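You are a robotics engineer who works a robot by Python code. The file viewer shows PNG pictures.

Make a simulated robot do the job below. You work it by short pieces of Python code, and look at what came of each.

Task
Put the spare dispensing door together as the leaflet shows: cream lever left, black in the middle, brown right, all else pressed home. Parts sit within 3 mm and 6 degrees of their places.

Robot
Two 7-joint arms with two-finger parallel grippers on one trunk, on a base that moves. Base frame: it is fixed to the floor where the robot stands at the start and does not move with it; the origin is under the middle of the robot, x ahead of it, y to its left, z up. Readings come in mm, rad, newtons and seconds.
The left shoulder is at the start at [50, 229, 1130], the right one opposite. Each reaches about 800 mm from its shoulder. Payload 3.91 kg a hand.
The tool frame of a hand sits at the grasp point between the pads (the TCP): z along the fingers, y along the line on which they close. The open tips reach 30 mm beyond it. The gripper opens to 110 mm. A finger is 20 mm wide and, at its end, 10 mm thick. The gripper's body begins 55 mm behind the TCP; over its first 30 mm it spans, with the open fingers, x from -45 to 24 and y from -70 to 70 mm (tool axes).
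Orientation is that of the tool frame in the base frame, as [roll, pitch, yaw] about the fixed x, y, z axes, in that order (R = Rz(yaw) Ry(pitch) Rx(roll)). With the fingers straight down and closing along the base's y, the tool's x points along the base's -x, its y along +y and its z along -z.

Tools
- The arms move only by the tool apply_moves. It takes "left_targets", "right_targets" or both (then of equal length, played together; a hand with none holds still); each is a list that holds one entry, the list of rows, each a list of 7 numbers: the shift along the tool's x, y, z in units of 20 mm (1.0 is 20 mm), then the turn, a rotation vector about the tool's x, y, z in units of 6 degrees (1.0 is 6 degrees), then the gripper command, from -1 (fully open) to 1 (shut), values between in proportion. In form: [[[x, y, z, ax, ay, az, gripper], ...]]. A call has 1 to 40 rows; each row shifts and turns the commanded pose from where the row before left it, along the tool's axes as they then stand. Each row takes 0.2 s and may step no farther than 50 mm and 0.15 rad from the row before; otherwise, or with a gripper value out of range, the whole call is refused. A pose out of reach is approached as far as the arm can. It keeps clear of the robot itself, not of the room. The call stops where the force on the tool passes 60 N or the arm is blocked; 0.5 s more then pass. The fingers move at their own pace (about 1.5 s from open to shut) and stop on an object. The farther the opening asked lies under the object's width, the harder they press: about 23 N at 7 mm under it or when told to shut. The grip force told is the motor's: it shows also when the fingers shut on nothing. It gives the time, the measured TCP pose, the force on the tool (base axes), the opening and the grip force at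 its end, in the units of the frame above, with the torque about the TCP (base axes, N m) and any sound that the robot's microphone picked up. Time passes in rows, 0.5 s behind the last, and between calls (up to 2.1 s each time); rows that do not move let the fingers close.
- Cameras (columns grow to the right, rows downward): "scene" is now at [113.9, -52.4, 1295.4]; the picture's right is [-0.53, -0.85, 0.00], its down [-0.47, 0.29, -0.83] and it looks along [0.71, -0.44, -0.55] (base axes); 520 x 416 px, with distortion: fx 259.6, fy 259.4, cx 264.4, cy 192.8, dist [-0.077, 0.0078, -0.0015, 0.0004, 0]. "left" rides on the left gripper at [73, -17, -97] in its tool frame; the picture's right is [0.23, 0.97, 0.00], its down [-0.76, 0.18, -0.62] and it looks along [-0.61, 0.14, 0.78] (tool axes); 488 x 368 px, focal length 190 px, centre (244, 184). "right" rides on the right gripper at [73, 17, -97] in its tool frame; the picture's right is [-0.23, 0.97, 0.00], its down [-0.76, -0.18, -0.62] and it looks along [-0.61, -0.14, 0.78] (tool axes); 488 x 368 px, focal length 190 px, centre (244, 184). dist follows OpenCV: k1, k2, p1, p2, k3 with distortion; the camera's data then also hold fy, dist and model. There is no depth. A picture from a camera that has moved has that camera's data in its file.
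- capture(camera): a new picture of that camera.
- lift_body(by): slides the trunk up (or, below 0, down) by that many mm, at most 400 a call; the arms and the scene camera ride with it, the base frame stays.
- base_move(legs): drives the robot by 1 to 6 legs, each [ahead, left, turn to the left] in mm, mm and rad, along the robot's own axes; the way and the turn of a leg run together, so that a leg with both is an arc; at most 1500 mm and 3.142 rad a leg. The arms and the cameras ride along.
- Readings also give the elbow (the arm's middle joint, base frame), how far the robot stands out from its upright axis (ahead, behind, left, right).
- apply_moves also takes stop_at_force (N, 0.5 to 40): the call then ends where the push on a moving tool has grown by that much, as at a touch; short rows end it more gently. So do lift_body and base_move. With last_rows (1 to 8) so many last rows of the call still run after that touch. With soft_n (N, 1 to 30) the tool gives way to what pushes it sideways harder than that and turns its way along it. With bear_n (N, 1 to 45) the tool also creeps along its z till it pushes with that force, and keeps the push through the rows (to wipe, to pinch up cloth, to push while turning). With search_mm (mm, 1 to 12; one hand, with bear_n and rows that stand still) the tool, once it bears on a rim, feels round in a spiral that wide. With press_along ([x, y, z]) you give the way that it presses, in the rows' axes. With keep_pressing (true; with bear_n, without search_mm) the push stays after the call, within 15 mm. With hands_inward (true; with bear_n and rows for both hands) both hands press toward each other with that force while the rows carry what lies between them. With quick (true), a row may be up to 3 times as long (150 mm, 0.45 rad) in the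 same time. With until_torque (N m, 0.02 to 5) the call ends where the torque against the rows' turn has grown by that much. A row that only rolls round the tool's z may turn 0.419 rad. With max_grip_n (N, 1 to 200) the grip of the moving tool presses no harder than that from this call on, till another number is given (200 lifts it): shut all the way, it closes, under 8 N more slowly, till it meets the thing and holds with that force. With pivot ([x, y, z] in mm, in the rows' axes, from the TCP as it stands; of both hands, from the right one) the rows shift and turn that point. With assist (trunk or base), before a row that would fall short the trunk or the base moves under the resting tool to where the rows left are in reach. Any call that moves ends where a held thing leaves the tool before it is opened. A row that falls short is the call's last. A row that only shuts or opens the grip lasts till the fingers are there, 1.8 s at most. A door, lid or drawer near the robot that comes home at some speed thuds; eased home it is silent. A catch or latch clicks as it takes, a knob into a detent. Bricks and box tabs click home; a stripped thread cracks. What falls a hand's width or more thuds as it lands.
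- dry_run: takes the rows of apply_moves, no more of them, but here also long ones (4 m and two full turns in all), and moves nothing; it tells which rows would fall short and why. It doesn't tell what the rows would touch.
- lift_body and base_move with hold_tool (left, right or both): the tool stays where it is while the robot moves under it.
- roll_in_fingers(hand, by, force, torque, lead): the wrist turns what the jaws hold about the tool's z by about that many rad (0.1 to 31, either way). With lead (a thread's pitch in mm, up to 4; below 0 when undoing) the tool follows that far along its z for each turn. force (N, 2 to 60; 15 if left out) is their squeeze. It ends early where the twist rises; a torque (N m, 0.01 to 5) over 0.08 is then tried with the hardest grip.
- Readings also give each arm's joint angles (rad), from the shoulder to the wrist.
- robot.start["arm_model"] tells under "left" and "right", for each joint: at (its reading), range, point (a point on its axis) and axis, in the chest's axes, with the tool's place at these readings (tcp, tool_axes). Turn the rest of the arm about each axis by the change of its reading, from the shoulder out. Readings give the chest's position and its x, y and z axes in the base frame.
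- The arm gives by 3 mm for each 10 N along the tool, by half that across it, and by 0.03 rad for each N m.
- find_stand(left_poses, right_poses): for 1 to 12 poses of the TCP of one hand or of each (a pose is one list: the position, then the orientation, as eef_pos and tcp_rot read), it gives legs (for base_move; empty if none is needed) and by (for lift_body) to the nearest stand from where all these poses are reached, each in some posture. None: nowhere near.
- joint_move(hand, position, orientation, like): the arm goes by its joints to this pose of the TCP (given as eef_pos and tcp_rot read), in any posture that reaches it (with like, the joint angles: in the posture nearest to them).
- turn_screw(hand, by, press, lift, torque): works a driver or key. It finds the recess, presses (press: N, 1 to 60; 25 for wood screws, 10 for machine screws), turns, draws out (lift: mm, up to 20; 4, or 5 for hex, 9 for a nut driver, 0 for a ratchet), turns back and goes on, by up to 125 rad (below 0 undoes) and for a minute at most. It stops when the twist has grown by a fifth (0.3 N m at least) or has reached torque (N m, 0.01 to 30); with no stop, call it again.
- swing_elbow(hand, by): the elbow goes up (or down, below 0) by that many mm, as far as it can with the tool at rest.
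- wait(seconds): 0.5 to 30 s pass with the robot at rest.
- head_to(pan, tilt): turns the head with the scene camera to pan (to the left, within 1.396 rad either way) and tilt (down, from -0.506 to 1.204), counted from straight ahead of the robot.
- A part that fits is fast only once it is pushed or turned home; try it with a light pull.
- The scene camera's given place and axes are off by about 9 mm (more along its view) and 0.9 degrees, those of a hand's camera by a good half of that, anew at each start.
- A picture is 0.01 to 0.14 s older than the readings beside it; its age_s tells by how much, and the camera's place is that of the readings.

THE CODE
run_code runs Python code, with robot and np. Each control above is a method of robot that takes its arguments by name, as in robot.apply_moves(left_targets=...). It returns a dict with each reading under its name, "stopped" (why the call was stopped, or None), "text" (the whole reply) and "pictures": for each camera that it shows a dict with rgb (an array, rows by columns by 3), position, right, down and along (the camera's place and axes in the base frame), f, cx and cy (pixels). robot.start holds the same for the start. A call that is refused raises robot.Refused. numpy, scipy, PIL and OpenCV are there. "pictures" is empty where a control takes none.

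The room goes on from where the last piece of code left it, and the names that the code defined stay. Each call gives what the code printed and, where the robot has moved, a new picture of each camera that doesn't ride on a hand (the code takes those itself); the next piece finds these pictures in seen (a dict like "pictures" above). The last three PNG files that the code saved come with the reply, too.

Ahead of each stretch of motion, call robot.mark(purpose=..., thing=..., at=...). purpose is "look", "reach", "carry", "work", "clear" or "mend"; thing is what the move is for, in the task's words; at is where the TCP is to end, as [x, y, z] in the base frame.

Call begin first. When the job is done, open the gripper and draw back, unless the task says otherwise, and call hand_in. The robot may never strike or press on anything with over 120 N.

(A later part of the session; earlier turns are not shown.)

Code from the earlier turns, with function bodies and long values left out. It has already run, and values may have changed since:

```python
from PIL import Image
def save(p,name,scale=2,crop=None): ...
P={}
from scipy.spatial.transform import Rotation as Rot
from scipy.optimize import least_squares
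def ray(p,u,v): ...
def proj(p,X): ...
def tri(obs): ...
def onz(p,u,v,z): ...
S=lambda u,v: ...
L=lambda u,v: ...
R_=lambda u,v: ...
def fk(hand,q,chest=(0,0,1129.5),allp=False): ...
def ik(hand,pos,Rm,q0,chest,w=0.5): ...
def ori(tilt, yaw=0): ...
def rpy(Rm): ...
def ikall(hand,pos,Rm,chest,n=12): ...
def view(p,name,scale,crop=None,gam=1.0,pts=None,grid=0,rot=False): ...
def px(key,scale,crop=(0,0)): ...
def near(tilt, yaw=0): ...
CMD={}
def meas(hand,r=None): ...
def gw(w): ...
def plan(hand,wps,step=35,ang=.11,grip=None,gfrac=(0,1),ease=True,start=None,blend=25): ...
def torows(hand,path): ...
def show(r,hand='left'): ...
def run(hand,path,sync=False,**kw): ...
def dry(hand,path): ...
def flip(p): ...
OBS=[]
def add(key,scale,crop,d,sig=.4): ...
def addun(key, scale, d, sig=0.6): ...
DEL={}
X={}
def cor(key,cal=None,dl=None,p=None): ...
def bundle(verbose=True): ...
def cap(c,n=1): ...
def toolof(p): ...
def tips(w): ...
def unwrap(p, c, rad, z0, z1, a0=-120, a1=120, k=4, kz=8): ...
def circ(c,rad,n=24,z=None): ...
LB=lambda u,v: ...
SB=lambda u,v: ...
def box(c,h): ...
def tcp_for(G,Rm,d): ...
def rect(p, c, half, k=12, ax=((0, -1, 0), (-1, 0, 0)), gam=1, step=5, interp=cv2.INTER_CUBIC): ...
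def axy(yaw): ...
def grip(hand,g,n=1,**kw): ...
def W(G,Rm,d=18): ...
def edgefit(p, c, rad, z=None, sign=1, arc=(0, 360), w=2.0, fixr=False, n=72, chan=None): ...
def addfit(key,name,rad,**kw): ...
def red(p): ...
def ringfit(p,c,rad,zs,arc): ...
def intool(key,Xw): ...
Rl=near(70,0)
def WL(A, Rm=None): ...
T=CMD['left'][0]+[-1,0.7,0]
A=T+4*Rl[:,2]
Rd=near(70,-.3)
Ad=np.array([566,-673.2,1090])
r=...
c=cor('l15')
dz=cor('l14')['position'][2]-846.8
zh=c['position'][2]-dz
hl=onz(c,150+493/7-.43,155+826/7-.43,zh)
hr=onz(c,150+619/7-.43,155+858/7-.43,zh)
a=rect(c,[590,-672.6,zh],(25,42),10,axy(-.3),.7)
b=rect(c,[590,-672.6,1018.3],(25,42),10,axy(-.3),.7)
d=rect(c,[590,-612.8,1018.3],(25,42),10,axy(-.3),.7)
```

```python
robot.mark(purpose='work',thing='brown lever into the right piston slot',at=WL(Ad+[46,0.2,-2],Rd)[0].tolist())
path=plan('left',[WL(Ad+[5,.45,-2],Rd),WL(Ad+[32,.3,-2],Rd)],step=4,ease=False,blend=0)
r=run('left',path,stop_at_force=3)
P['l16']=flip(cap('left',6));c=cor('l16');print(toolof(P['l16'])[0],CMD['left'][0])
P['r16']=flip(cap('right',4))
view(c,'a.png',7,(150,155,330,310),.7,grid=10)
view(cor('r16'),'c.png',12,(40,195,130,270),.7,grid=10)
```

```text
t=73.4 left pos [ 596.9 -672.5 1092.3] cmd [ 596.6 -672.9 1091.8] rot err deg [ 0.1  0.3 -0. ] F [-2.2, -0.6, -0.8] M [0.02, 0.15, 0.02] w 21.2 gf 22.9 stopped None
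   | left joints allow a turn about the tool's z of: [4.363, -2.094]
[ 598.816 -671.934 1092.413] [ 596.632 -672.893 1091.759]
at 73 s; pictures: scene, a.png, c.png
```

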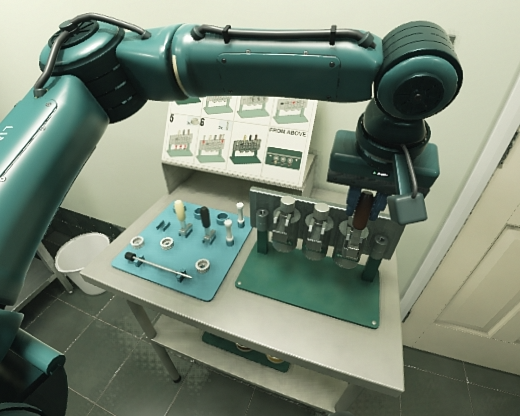

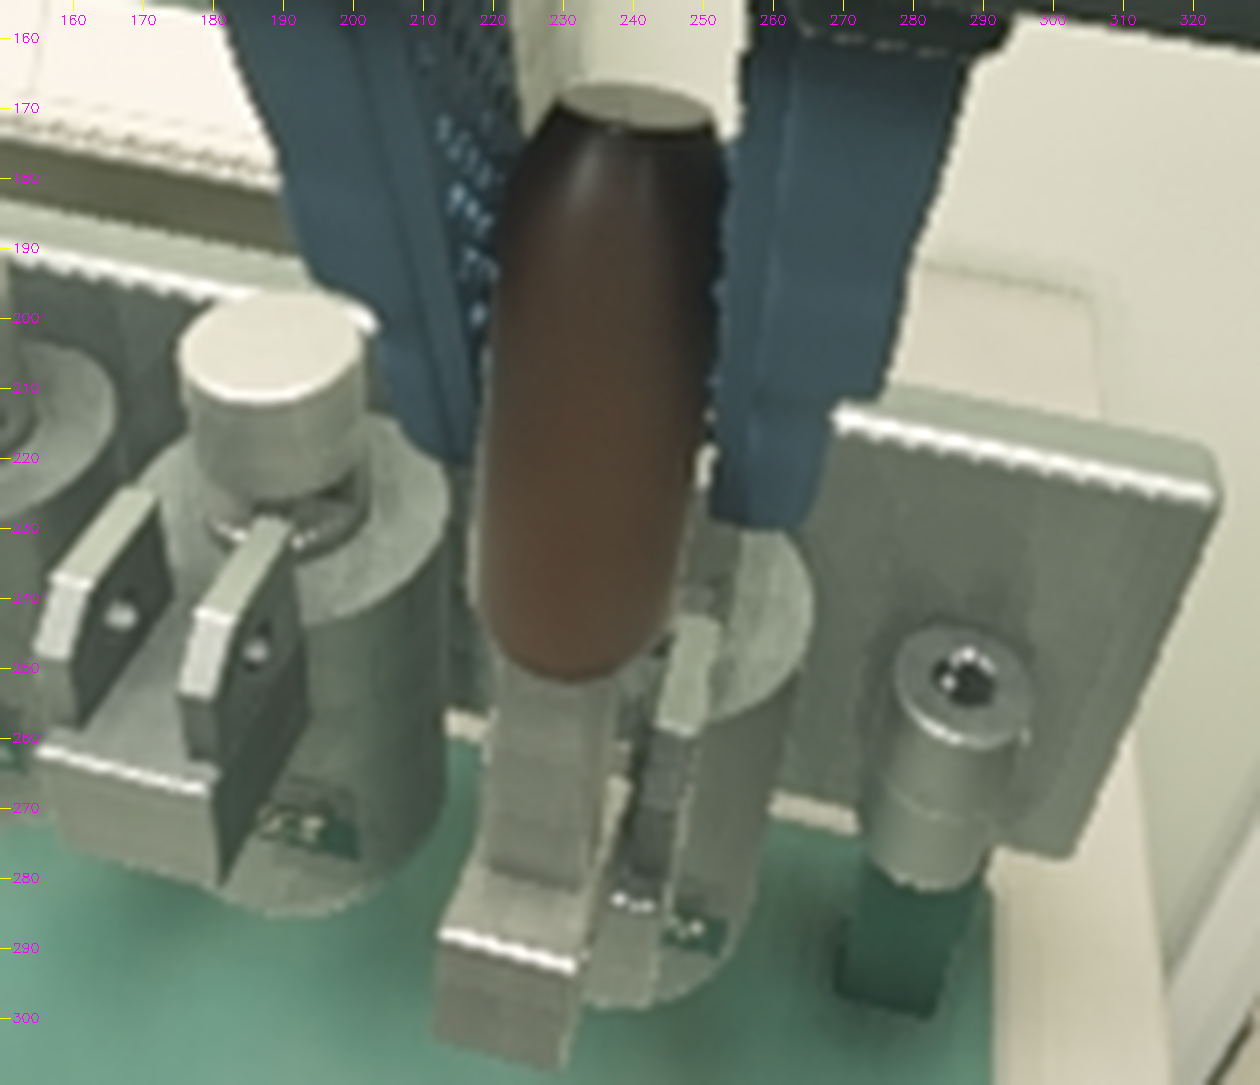

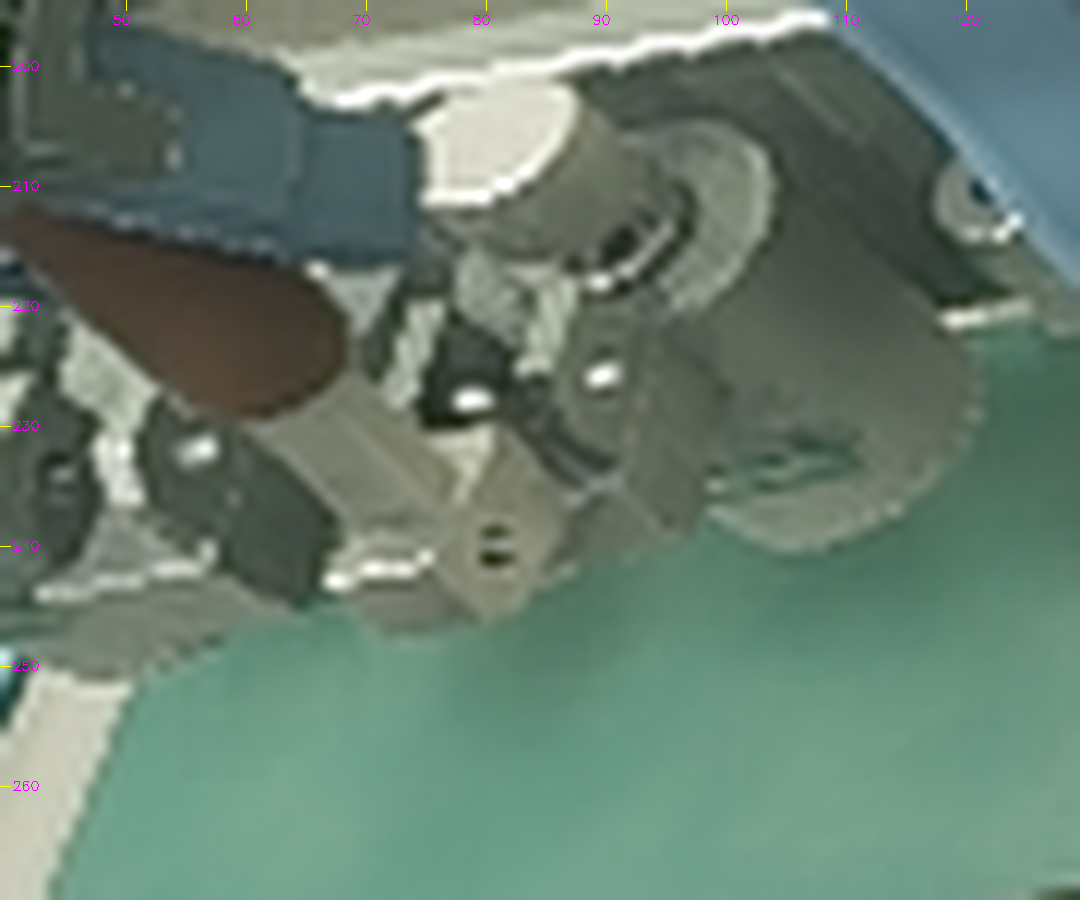

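```python
add('l16',7,(150,155),dict(fMl=(34,749),fMr=(207,791),hR=(964,683),eM1=(121,616),eM2=(256,651),tM=(272,347)),.4)
add('r16',12,(40,195),dict(eR2=(603,374),tR=(494,141)),.5)
add('r15',9,(0,190),dict(eR2=(814,327),tR=(725,156),sL=(371,852)),.5)
add('s15',8,(310,170),dict(hR=(571,556),tM=(92,299)),.5)
bundle(['eR2'])
def U(key,scale,crop,u,v): return (cor(key),crop[0]+(u+.5)/scale-.5,crop[1]+(v+.5)/scale-.5)
def levfit(obs,x0):
    def f(x):
        Rm=Rot.from_euler('y',x[3],degrees=True).as_matrix()
        return np.concatenate([proj(o[0],x[:3]+Rm@np.array(m,float))[0]-o[1:] for o,m in obs])
    s=least_squares(f,x0);print('lever hole',s.x.round(1),'res',s.fun.round(1));return s.x
HL,HR,TOP,BL_,BR_=(-9.4,7.1,10.4),(-9.4,-7.1,10.4),(1.9,0,95.8),(-9.4,7,-4.3),(-9.4,-7,-4.3)
k=('l15',7,(150,155))
x15=levfit([(U(*k,493,826),HL),(U(*k,619,858),HR),(U(*k,626,121),TOP),(U(*k,490,906),BL_),(U(*k,606,936),BR_),(U('r15',9,(0,190),716,527),(0,-7,0))],[564,-673,1010,0])
k=('l16',7,(150,155))
x16=levfit([(U(*k,441,932),HL),(U(*k,577,967),HR),(U(*k,637,106),TOP),(U(*k,432,1036),BL_),(U(*k,566,1069),BR_),(U('r16',12,(40,195),497,546),(0,-7,0))],[580,-673,1010,12])
for x in(x15,x16):
    Rm=Rot.from_euler('y',x[3],degrees=True).as_matrix();print('front bottom',x[:3]+Rm@[16,0,-9.6],'front top',x[:3]+Rm@[16,0,10.4],'toe',x[:3]+Rm@[31,0,-3],'top',x[:3]+Rm@TOP)
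a=rect(cor('r15'),[572,-680,1015],(30,30),14,((1,0,0),(0,0,-1)),.8);b=rect(cor('r16'),[590,-680,1015],(30,30),14,((1,0,0),(0,0,-1)),.8)
Image.fromarray(np.hstack([a,b])).save('a.png')
```

```text
s [ 6.5 -3.8 -8.9] [ 0.05  0.17 -0.53] sd [1.6 1.6 1.1] [0.18 0.16 0.12]
l [ 3.1 -1.6  5.2] [-0.06  0.12 -0.36] sd [0.3 0.3 0.5] [0.09 0.07 0.07]
r [-0.7  1.2 -4.8] [ 0.49 -0.09 -0.26] sd [1.9 1.9 1.8] [0.22 0.17 0.16]
eR2 [ 378.1 -940.4 1350.4] [ 97.5 107.5 144.1] [('r5', 0.0), ('r16', 0.0), ('r15', 0.0)]
lever hole [ 564.2 -672.6 1009.7    0.1] res [-0.2  0.3 -0.5  0.2  0.7  0.2  0.1 -0.5  0.  -0.4 -0.4  0.8]
lever hole [ 579.9 -672.  1010.5   12.8] res [ 0.3 -0.3  0.3 -0.1 -0.3 -0.   0.3 -0.1 -0.4  0.4 -0.1  0.3]
front bottom [ 580.212 -672.647 1000.093] front top [ 580.249 -672.647 1020.093] toe [ 595.224 -672.647 1006.665] top [ 566.308 -672.647 1105.519]
front bottom [ 593.39  -671.997  997.635] front top [ 597.817 -671.997 1017.139] toe [ 609.479 -671.997 1000.751] top [ 602.968 -671.997 1103.542]
at 73 s; pictures: a.png
```

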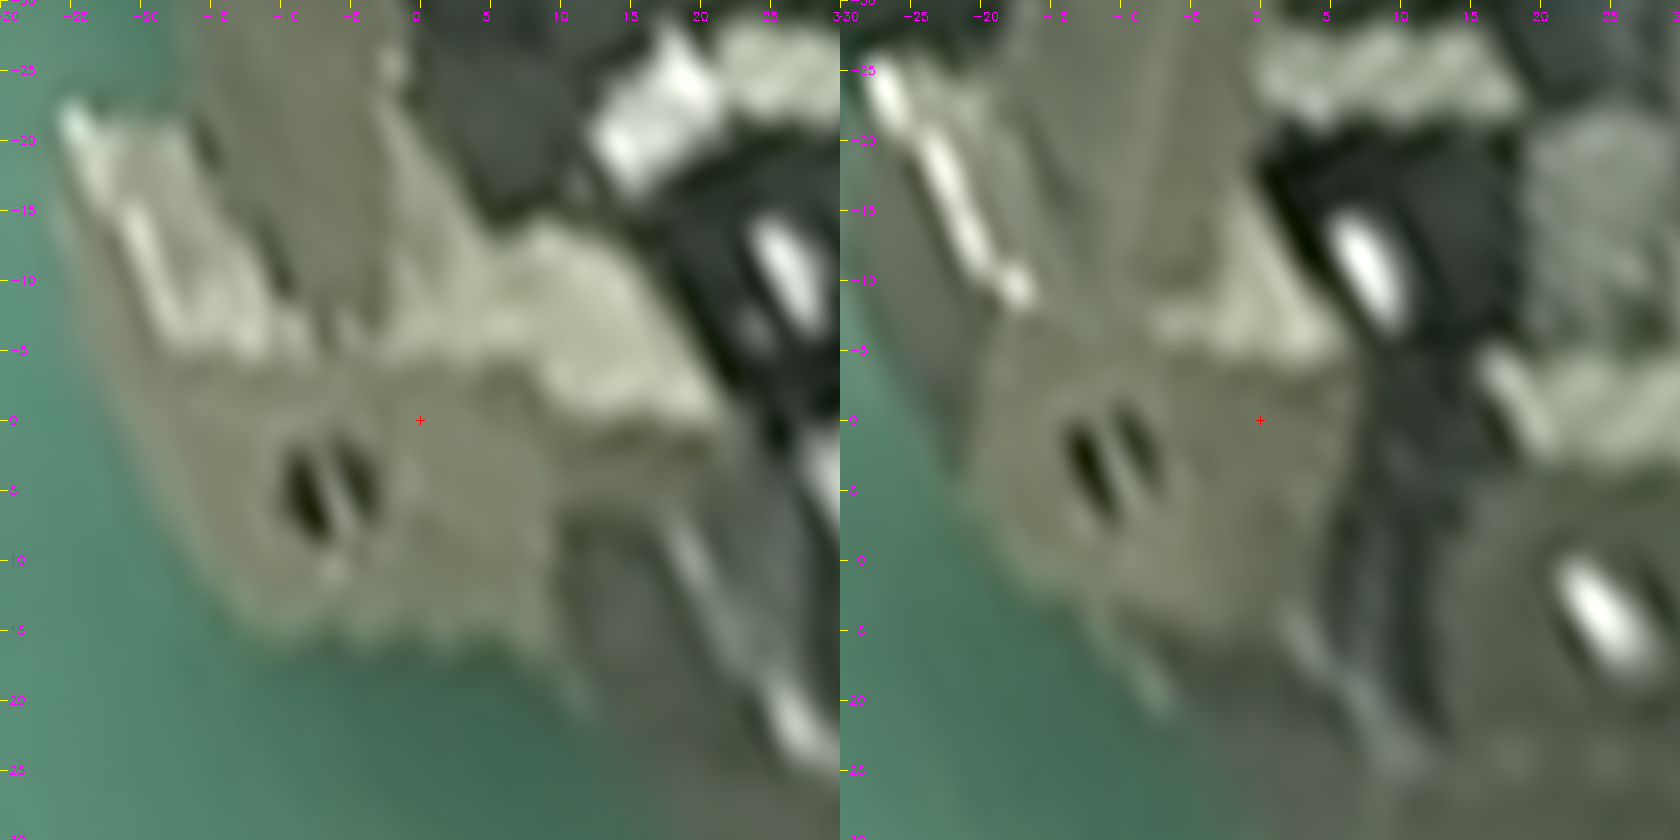

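```python
OBS[:]=[o for o in OBS if o[1] not in('eR2','tL')];X.pop('eR2',None);X.pop('tL',None)
def rigid(hand,pivot,rotvec_deg,shift):
    p,Rm=CMD[hand];Q=Rot.from_rotvec(np.radians(rotvec_deg)).as_matrix();pivot=np.array(pivot,float)
    return (pivot+Q@(p-pivot)+np.array(shift,float),Q@Rm)
tgt=rigid('left',x16[:3],[0,-12.6,0],[-5,-.3,0])
robot.mark(purpose='mend',thing='brown lever',at=tgt[0].tolist())
r=run('left',plan('left',[tgt],step=10,ang=.06))
P['l17']=flip(cap('left',6));P['r17']=flip(cap('right',4));c=cor('l17');print(toolof(P['l17'])[0],CMD['left'][0])
view(c,'a.png',8,(150,175,310,320),.7,grid=10)
view(cor('r17'),'c.png',12,(40,195,130,270),.7,grid=10)
```

```text
t=75.0 left pos [ 574.  -672.7 1093.2] cmd [ 573.5 -673.2 1093.5] rot err deg [-0.1  0.1  0.1] F [0.4, -0.7, -1.9] M [0.0, -0.01, -0.01] w 21.1 gf 23.3 stopped None
   | left joints allow a turn about the tool's z of: [4.712, -1.222]
[ 575.89  -672.595 1094.836] [ 573.512 -673.193 1093.45 ]
at 75 s; pictures: scene, a.png, c.png
```

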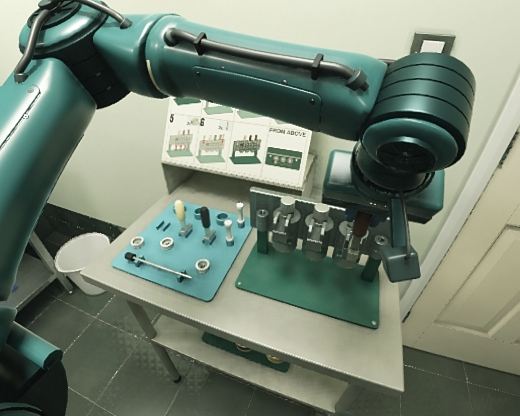

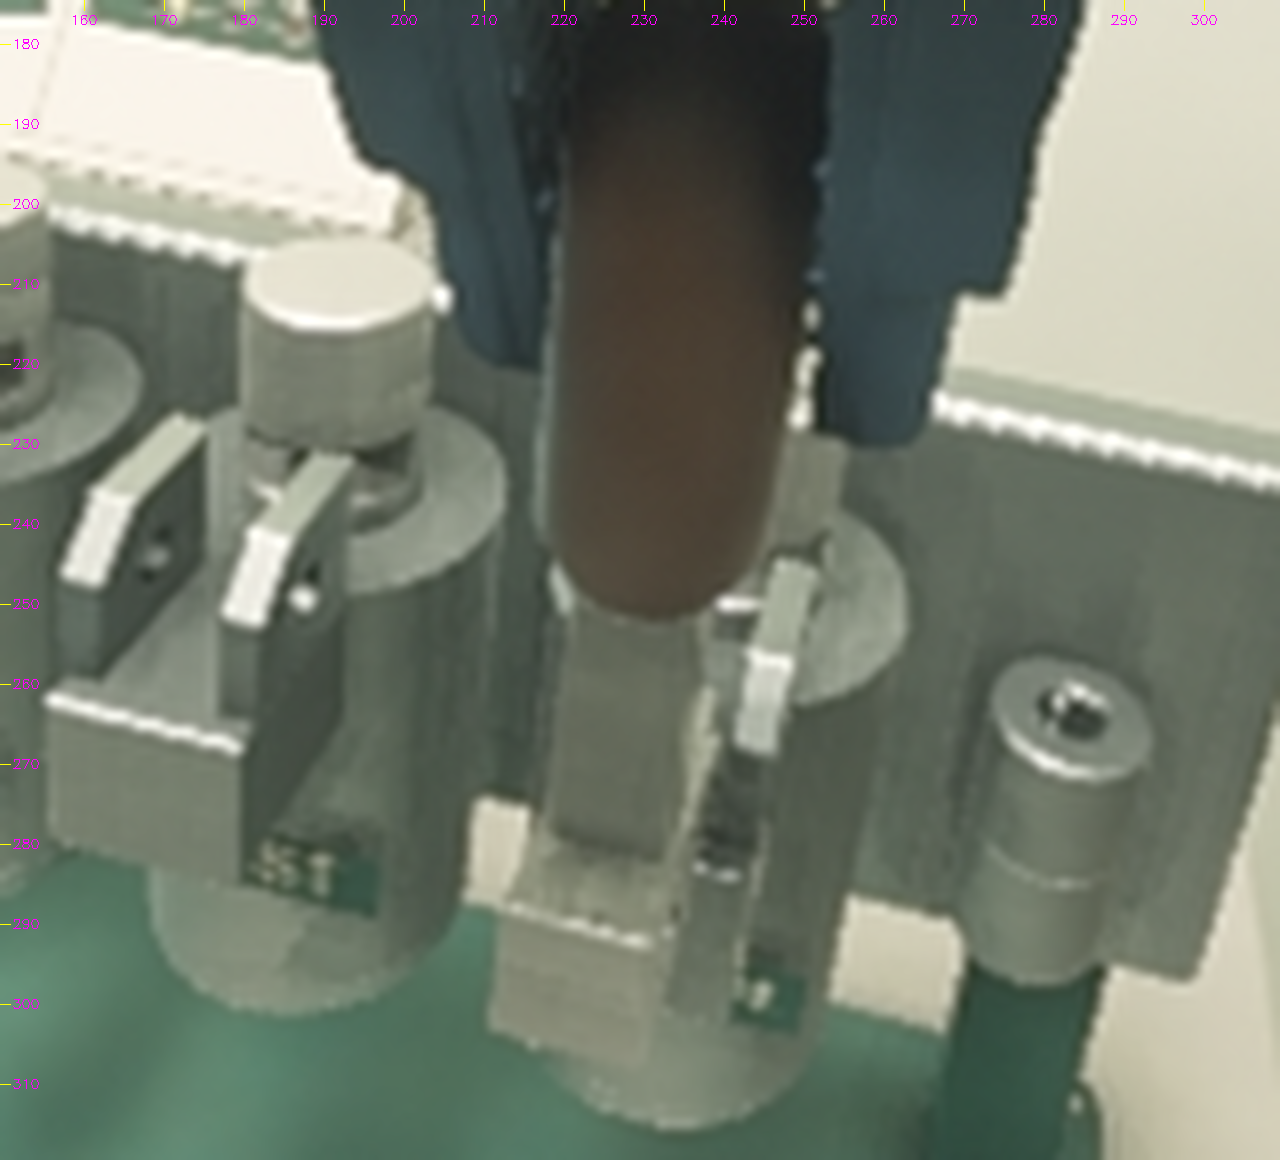

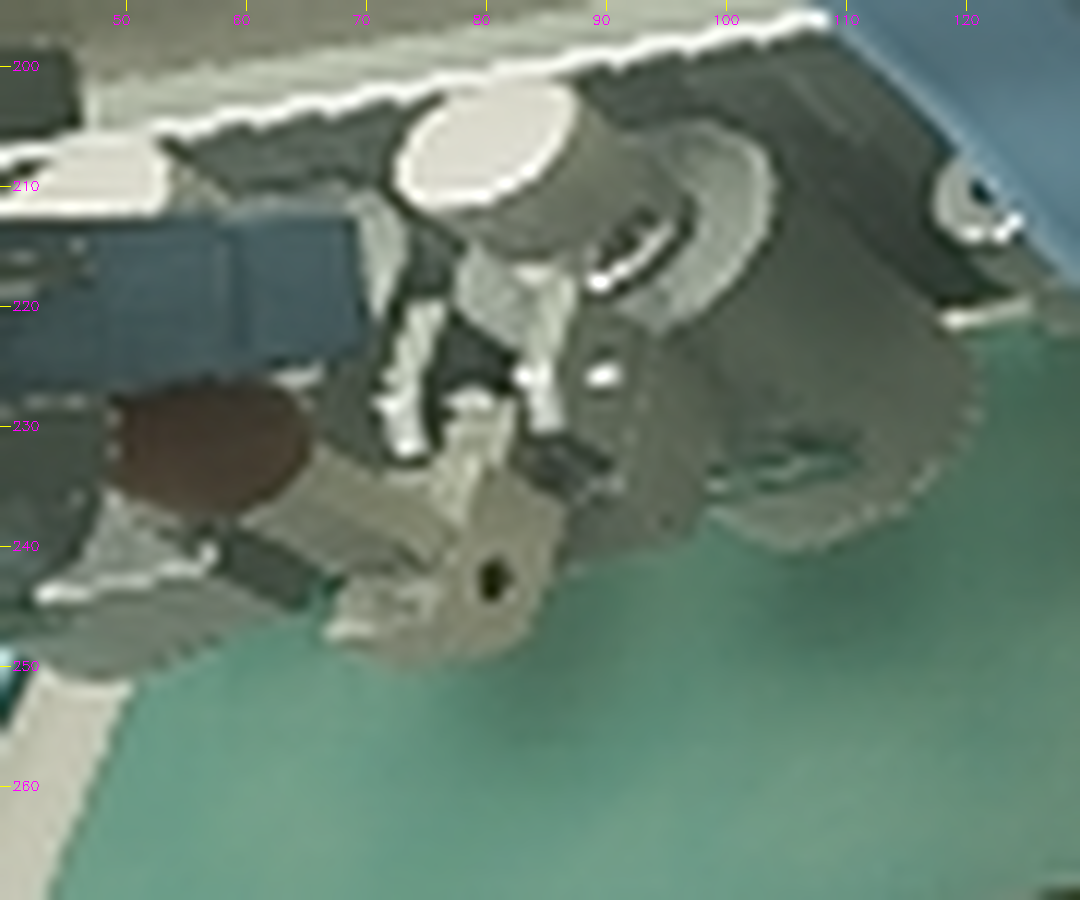

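```python
def reg(key,scale,crop,d,sp=1.0,sr=.003):
    ob=[(X[n],crop[0]+(u+.5)/scale-.5,crop[1]+(v+.5)/scale-.5) for n,(u,v) in d.items()]
    def f(x): return np.r_[((proj(cor(key,None,x),[o[0] for o in ob])-np.array([o[1:] for o in ob]))/.35).ravel(),x/np.r_[[sp]*3,[sr]*3]]
    s=least_squares(f,np.zeros(6),x_scale='jac');DEL[key]=s.x;print(key,'reg',s.x[:3].round(1),np.degrees(s.x[3:]).round(2),'res',(s.fun[:-6]*.35).round(1))
bundle([])
X['eR2']=np.array([609.9,-685.0,1007.8])
reg('l17',8,(150,175),dict(fMl=(45,698),fMr=(245,749),hR=(1072,716),eM1=(155,556),eM2=(303,597),tM=(336,283),fRr=(744,877)))
reg('r17',12,(40,195),dict(eR2=(603,374),tR=(487,141)))
k=('l17',8,(150,175))
x17=levfit([(U(*k,503,903),HL),(U(*k,655,944),HR),(U('l16',7,(150,155),637,106),TOP)][:2]+[((cor('l17'),)+U('l16',7,(150,155),637,106)[1:],TOP),(U(*k,489,1028),BL_),(U('r17',12,(40,195),492,581),(0,-7,0))],[575,-673,1010,0])
c=cor('l17')
a=rect(c,[590,-672.6,x17[2]+10.4],(20,36),12,axy(-.3),.7);b=rect(c,[590,-672.6,1018.3],(20,36),12,axy(-.3),.7);d=rect(c,[590,-612.8,1018.3],(20,36),12,axy(-.3),.7)
Image.fromarray(np.hstack([a,b,d])).save('a.png')
a=rect(cor('r17'),[585,-680,1010],(30,30),14,((1,0,0),(0,0,-1)),.8);Image.fromarray(a).save('b.png')
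```

```text
s [ 6.5 -3.8 -8.9] [ 0.05  0.17 -0.53] sd [1.6 1.6 1.1] [0.18 0.16 0.12]
l [ 3.1 -1.6  5.2] [-0.06  0.12 -0.36] sd [0.3 0.3 0.5] [0.09 0.07 0.07]
r [-0.6  1.1 -4.9] [ 0.49 -0.09 -0.27] sd [1.9 1.9 1.8] [0.22 0.17 0.16]
l17 reg [-1.  -0.1 -0.9] [-0.01  0.06 -0.03] res [ 0.3 -0.  -0.7 -0.1 -0.  -0.5 -0.2  0.3 -0.  -0.3  0.6  0.2  0.   0.5]
r17 reg [-0.2  0.  -0.2] [-0.    0.06  0.01] res [-0.2  0.   0.2  0.1]
lever hole [ 574.7 -672.2 1009.1    1.9] res [-0.2 -0.   0.1  0.   0.   0.1  0.  -0.1 -0.   0.2]
at 75 s; pictures: a.png, b.png
```

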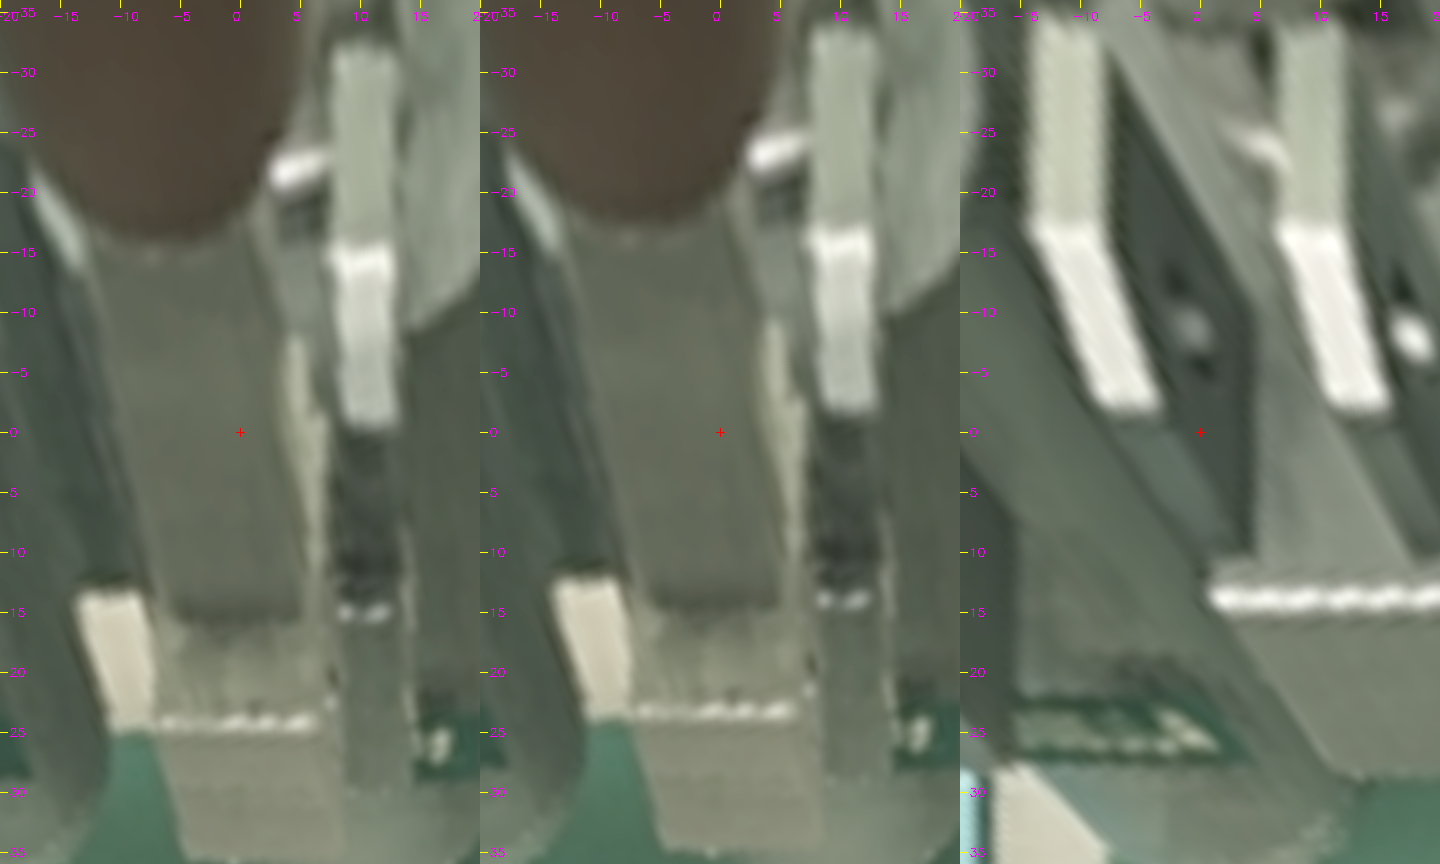

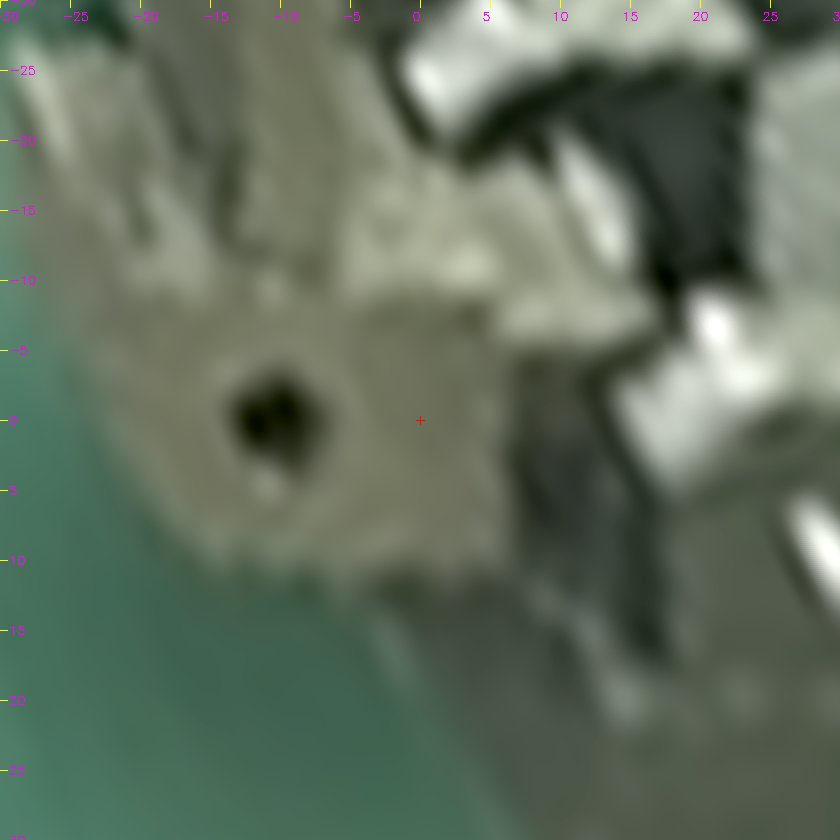

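```python
t1=rigid('left',x17[:3],[0,-1.6,0],[0,-.15,1.8])
t2=(t1[0]+[20,-.1,0],t1[1])
robot.mark(purpose='work',thing='brown lever into the right piston slot',at=(t2[0]+[15,0,-3]).tolist())
r=run('left',plan('left',[t1,t2],step=3,ang=.03,ease=False,blend=0),stop_at_force=1.5)
P['l18']=flip(cap('left',6));P['r18']=flip(cap('right',4));c=cor('l18');print(toolof(P['l18'])[0],CMD['left'][0])
view(c,'a.png',8,(140,160,310,320),.7,grid=10)
view(cor('r18'),'c.png',12,(40,195,130,270),.7,grid=10)
```

```text
t=77.1 left pos [ 591.5 -673.6 1095.7] cmd [ 591.2 -673.4 1095.2] rot err deg [-0.  -0.2  0. ] F [0.1, -0.2, -0.9] M [0.03, -0.02, -0.04] w 21.1 gf 22.7 stopped None
   | left joints allow a turn about the tool's z of: [4.538, -1.396]
[ 593.681 -672.727 1095.021] [ 591.157 -673.443 1095.184]
at 77 s; pictures: scene, a.png, c.png
```

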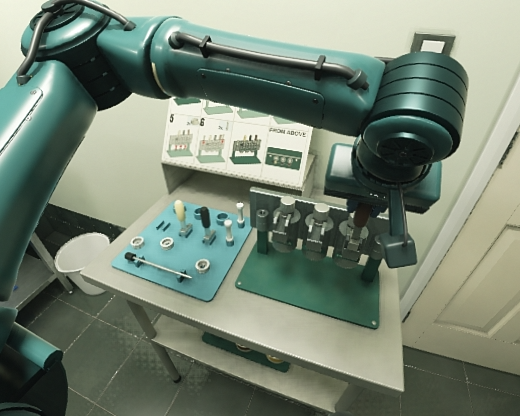

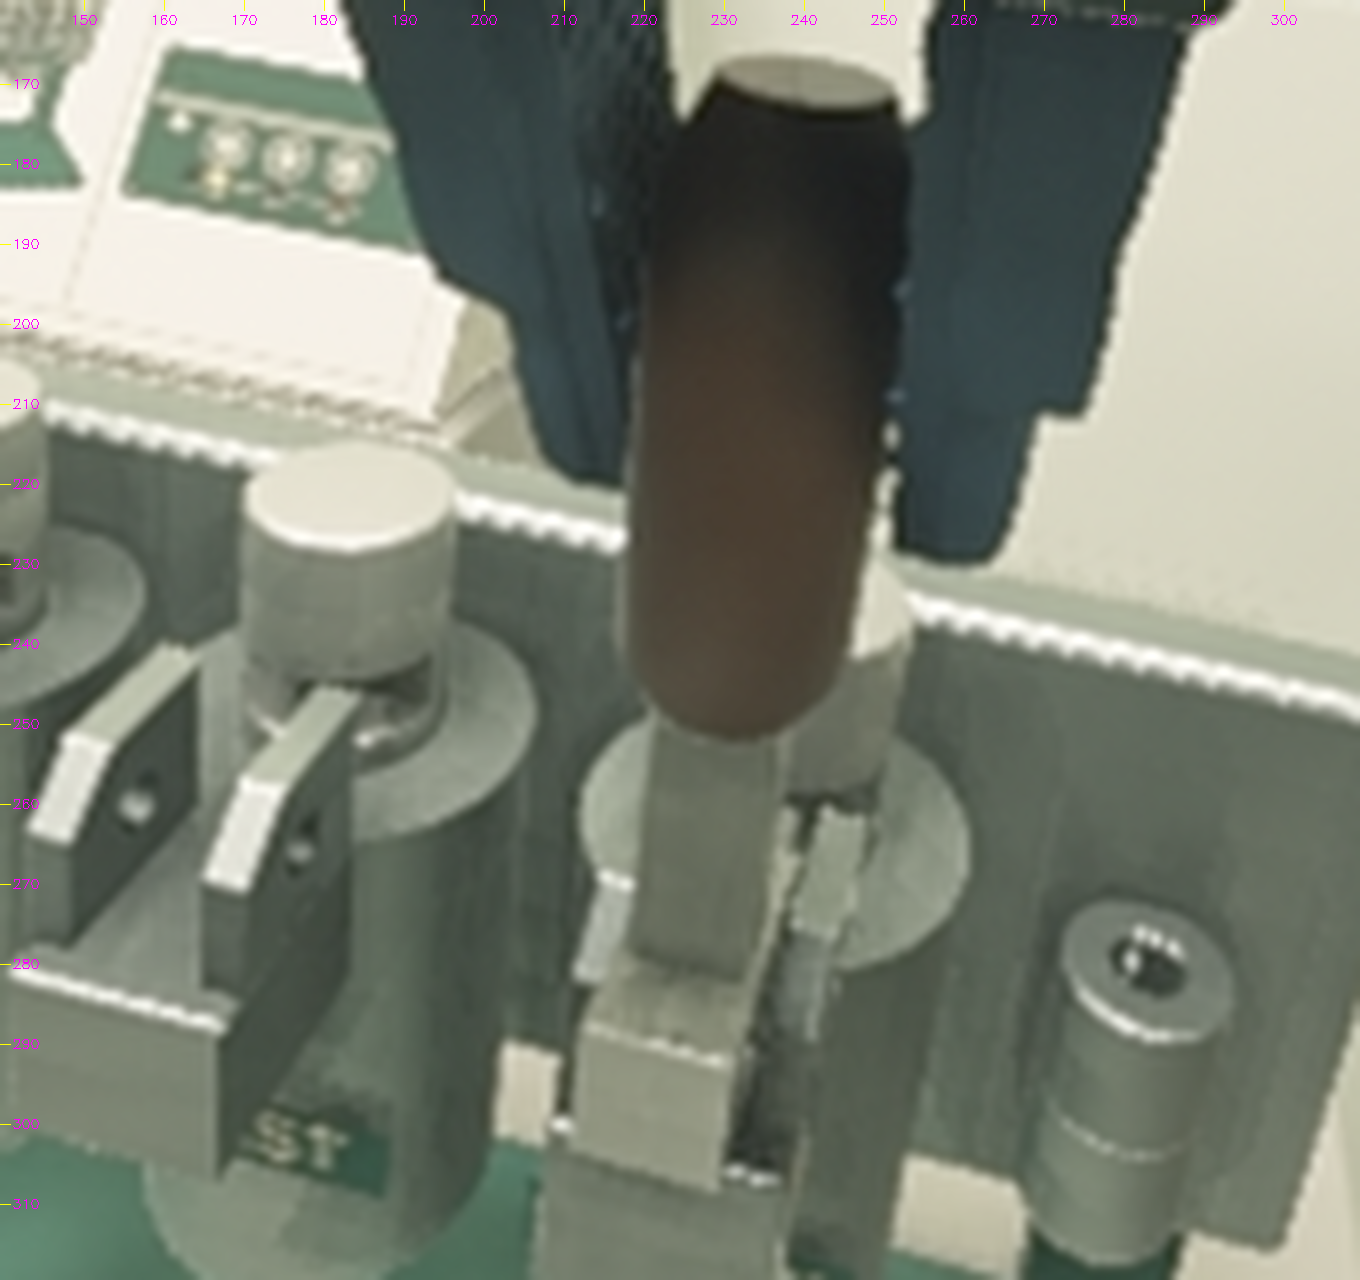

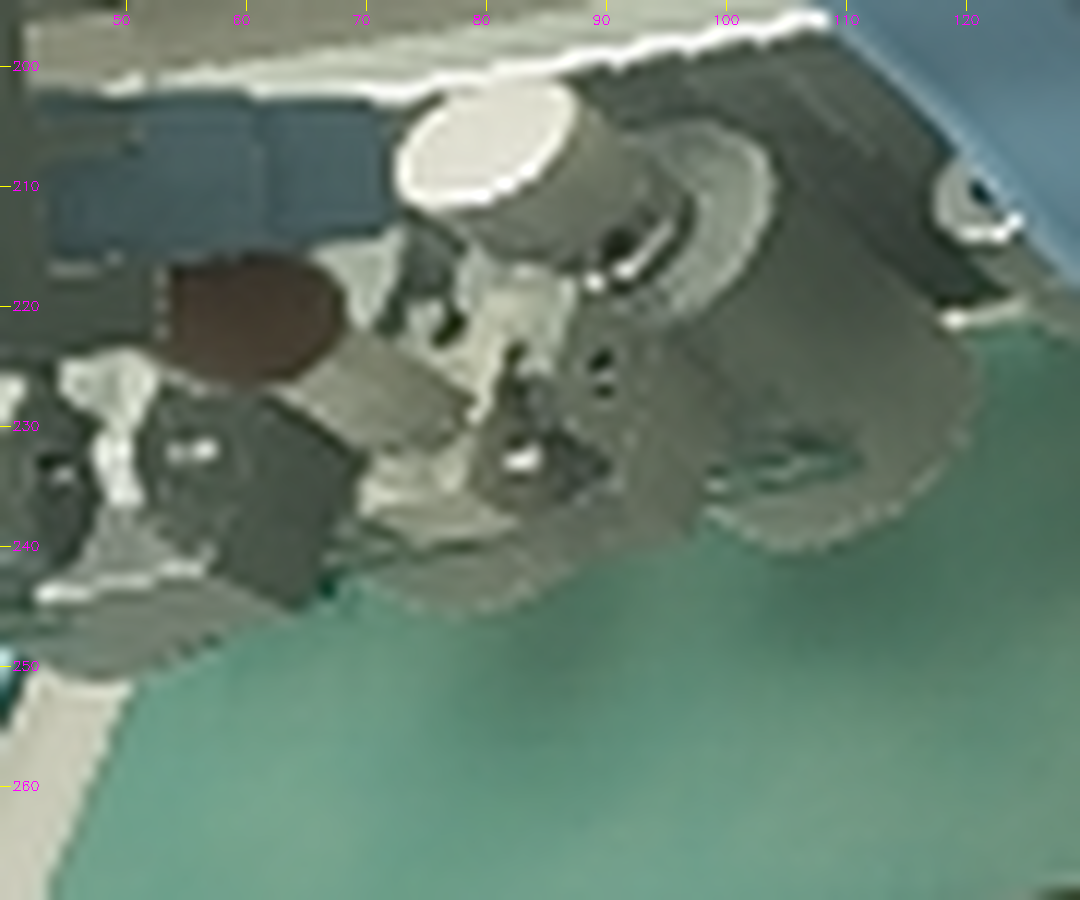

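```python
p,Rm=CMD['left']
r=run('left',[(p+[.5,0,-1.5],Rm,1.),(p+[1,0,-3.0],Rm,1.)]+[(p+[1,0,-3.0],Rm,1.)]*3)
P['l19']=flip(cap('left',6));c=cor('l19')
view(c,'a.png',8,(140,160,310,320),.7,grid=10)
```

```text
t=78.1 left pos [ 591.8 -673.  1092.1] cmd [ 592.2 -673.4 1092.2] rot err deg [-0.  -0.2 -0.1] F [-0.5, -0.2, -1.7] M [-0.03, -0.03, -0.01] w 21.1 gf 22.8 stopped None
   | left joints allow a turn about the tool's z of: [4.538, -1.396]
at 78 s; pictures: scene, a.png
```

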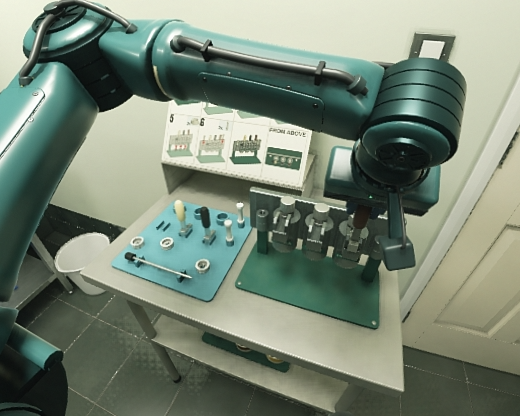

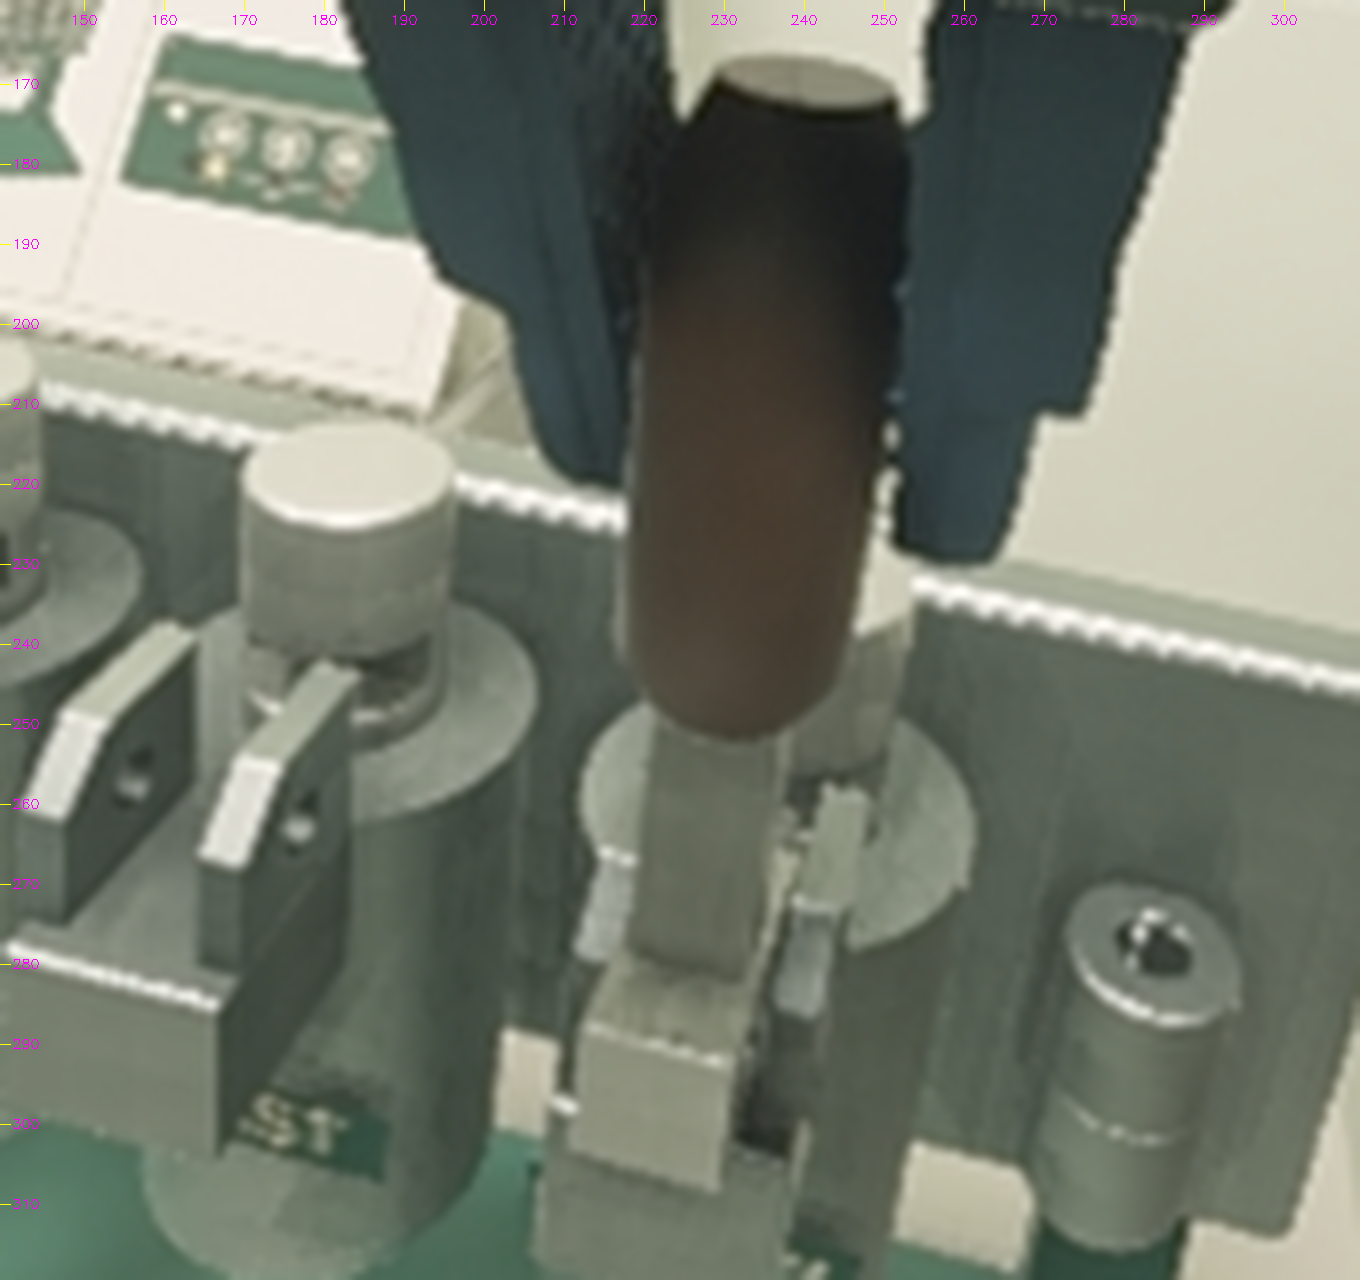

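```python
reg('l19',8,(140,160),dict(fMl=(6,944),fMr=(222,1005),hR=(1153,945),eM1=(137,775),eM2=(301,820),tM=(346,474),fRl=(552,1104)))
k=('l19',8,(140,160))
x19=levfit([(U(*k,580,1023),HL),(U(*k,731,1064),HR),(U(*k,807,82),TOP),(U(*k,569,1147),BL_),(U(*k,720,1192),BR_)],[595,-673,1008,0])
print(onz(*U(*k,580,1023),1018.3),onz(*U(*k,731,1064),1018.3))
p,Rm=CMD['left']
r=run('left',[(p+[0,0,-1.2],Rm,1.)]*4)
```

```text
l19 reg [-0.6  0.2  0.5] [-0.05  0.05 -0.06] res [-0.1 -0.  -0.3 -0.3  0.3 -0.  -0.4  0.7 -0.2  0.5  1.  -0.2 -0.2 -0.6]
lever hole [ 595.1 -672.  1007.3   -0. ] res [ 0.1  0.1  0.5  0.1  0.  -0.  -0.1  0.1 -0.5 -0.3]
[ 585.215 -664.946 1018.3  ] [ 585.149 -678.759 1018.3  ]
t=79.0 left pos [ 591.7 -673.  1092. ] cmd [ 592.2 -673.4 1091. ] rot err deg [-0.1 -0.2 -0. ] F [0.6, 1.1, 2.8] M [-0.01, 0.0, 0.02] w 21.1 gf 23.0 stopped None
   | left joints allow a turn about the tool's z of: [4.712, -1.396]
at 79 s; pictures: scene
```

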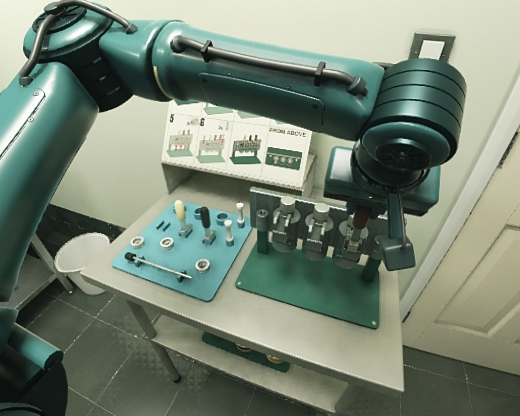

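```python
p,Rm=CMD['left']
path=plan('left',[(p+[1,0,1.2],Rm),(p+[15.6,-.1,1.2],Rm)],step=2.5,ease=False,blend=0);path+=[path[-1]]*2
r=run('left',path)
P['l20']=flip(cap('left',6));P['r20']=flip(cap('right',4));c=cor('l20')
view(c,'a.png',8,(130,160,310,330),.7,grid=10)
view(cor('r20'),'c.png',12,(40,195,130,270),.7,grid=10)
```

```text
t=80.9 left pos [ 609.  -673.1 1092.2] cmd [ 607.8 -673.5 1092.2] rot err deg [-0.1  0.1  0. ] F [-0.9, 0.6, -1.8] M [0.01, 0.14, 0.0] w 21.1 gf 23.1 stopped None
   | left joints allow a turn about the tool's z of: [4.538, -1.396]
at 81 s; pictures: scene, a.png, c.png
```

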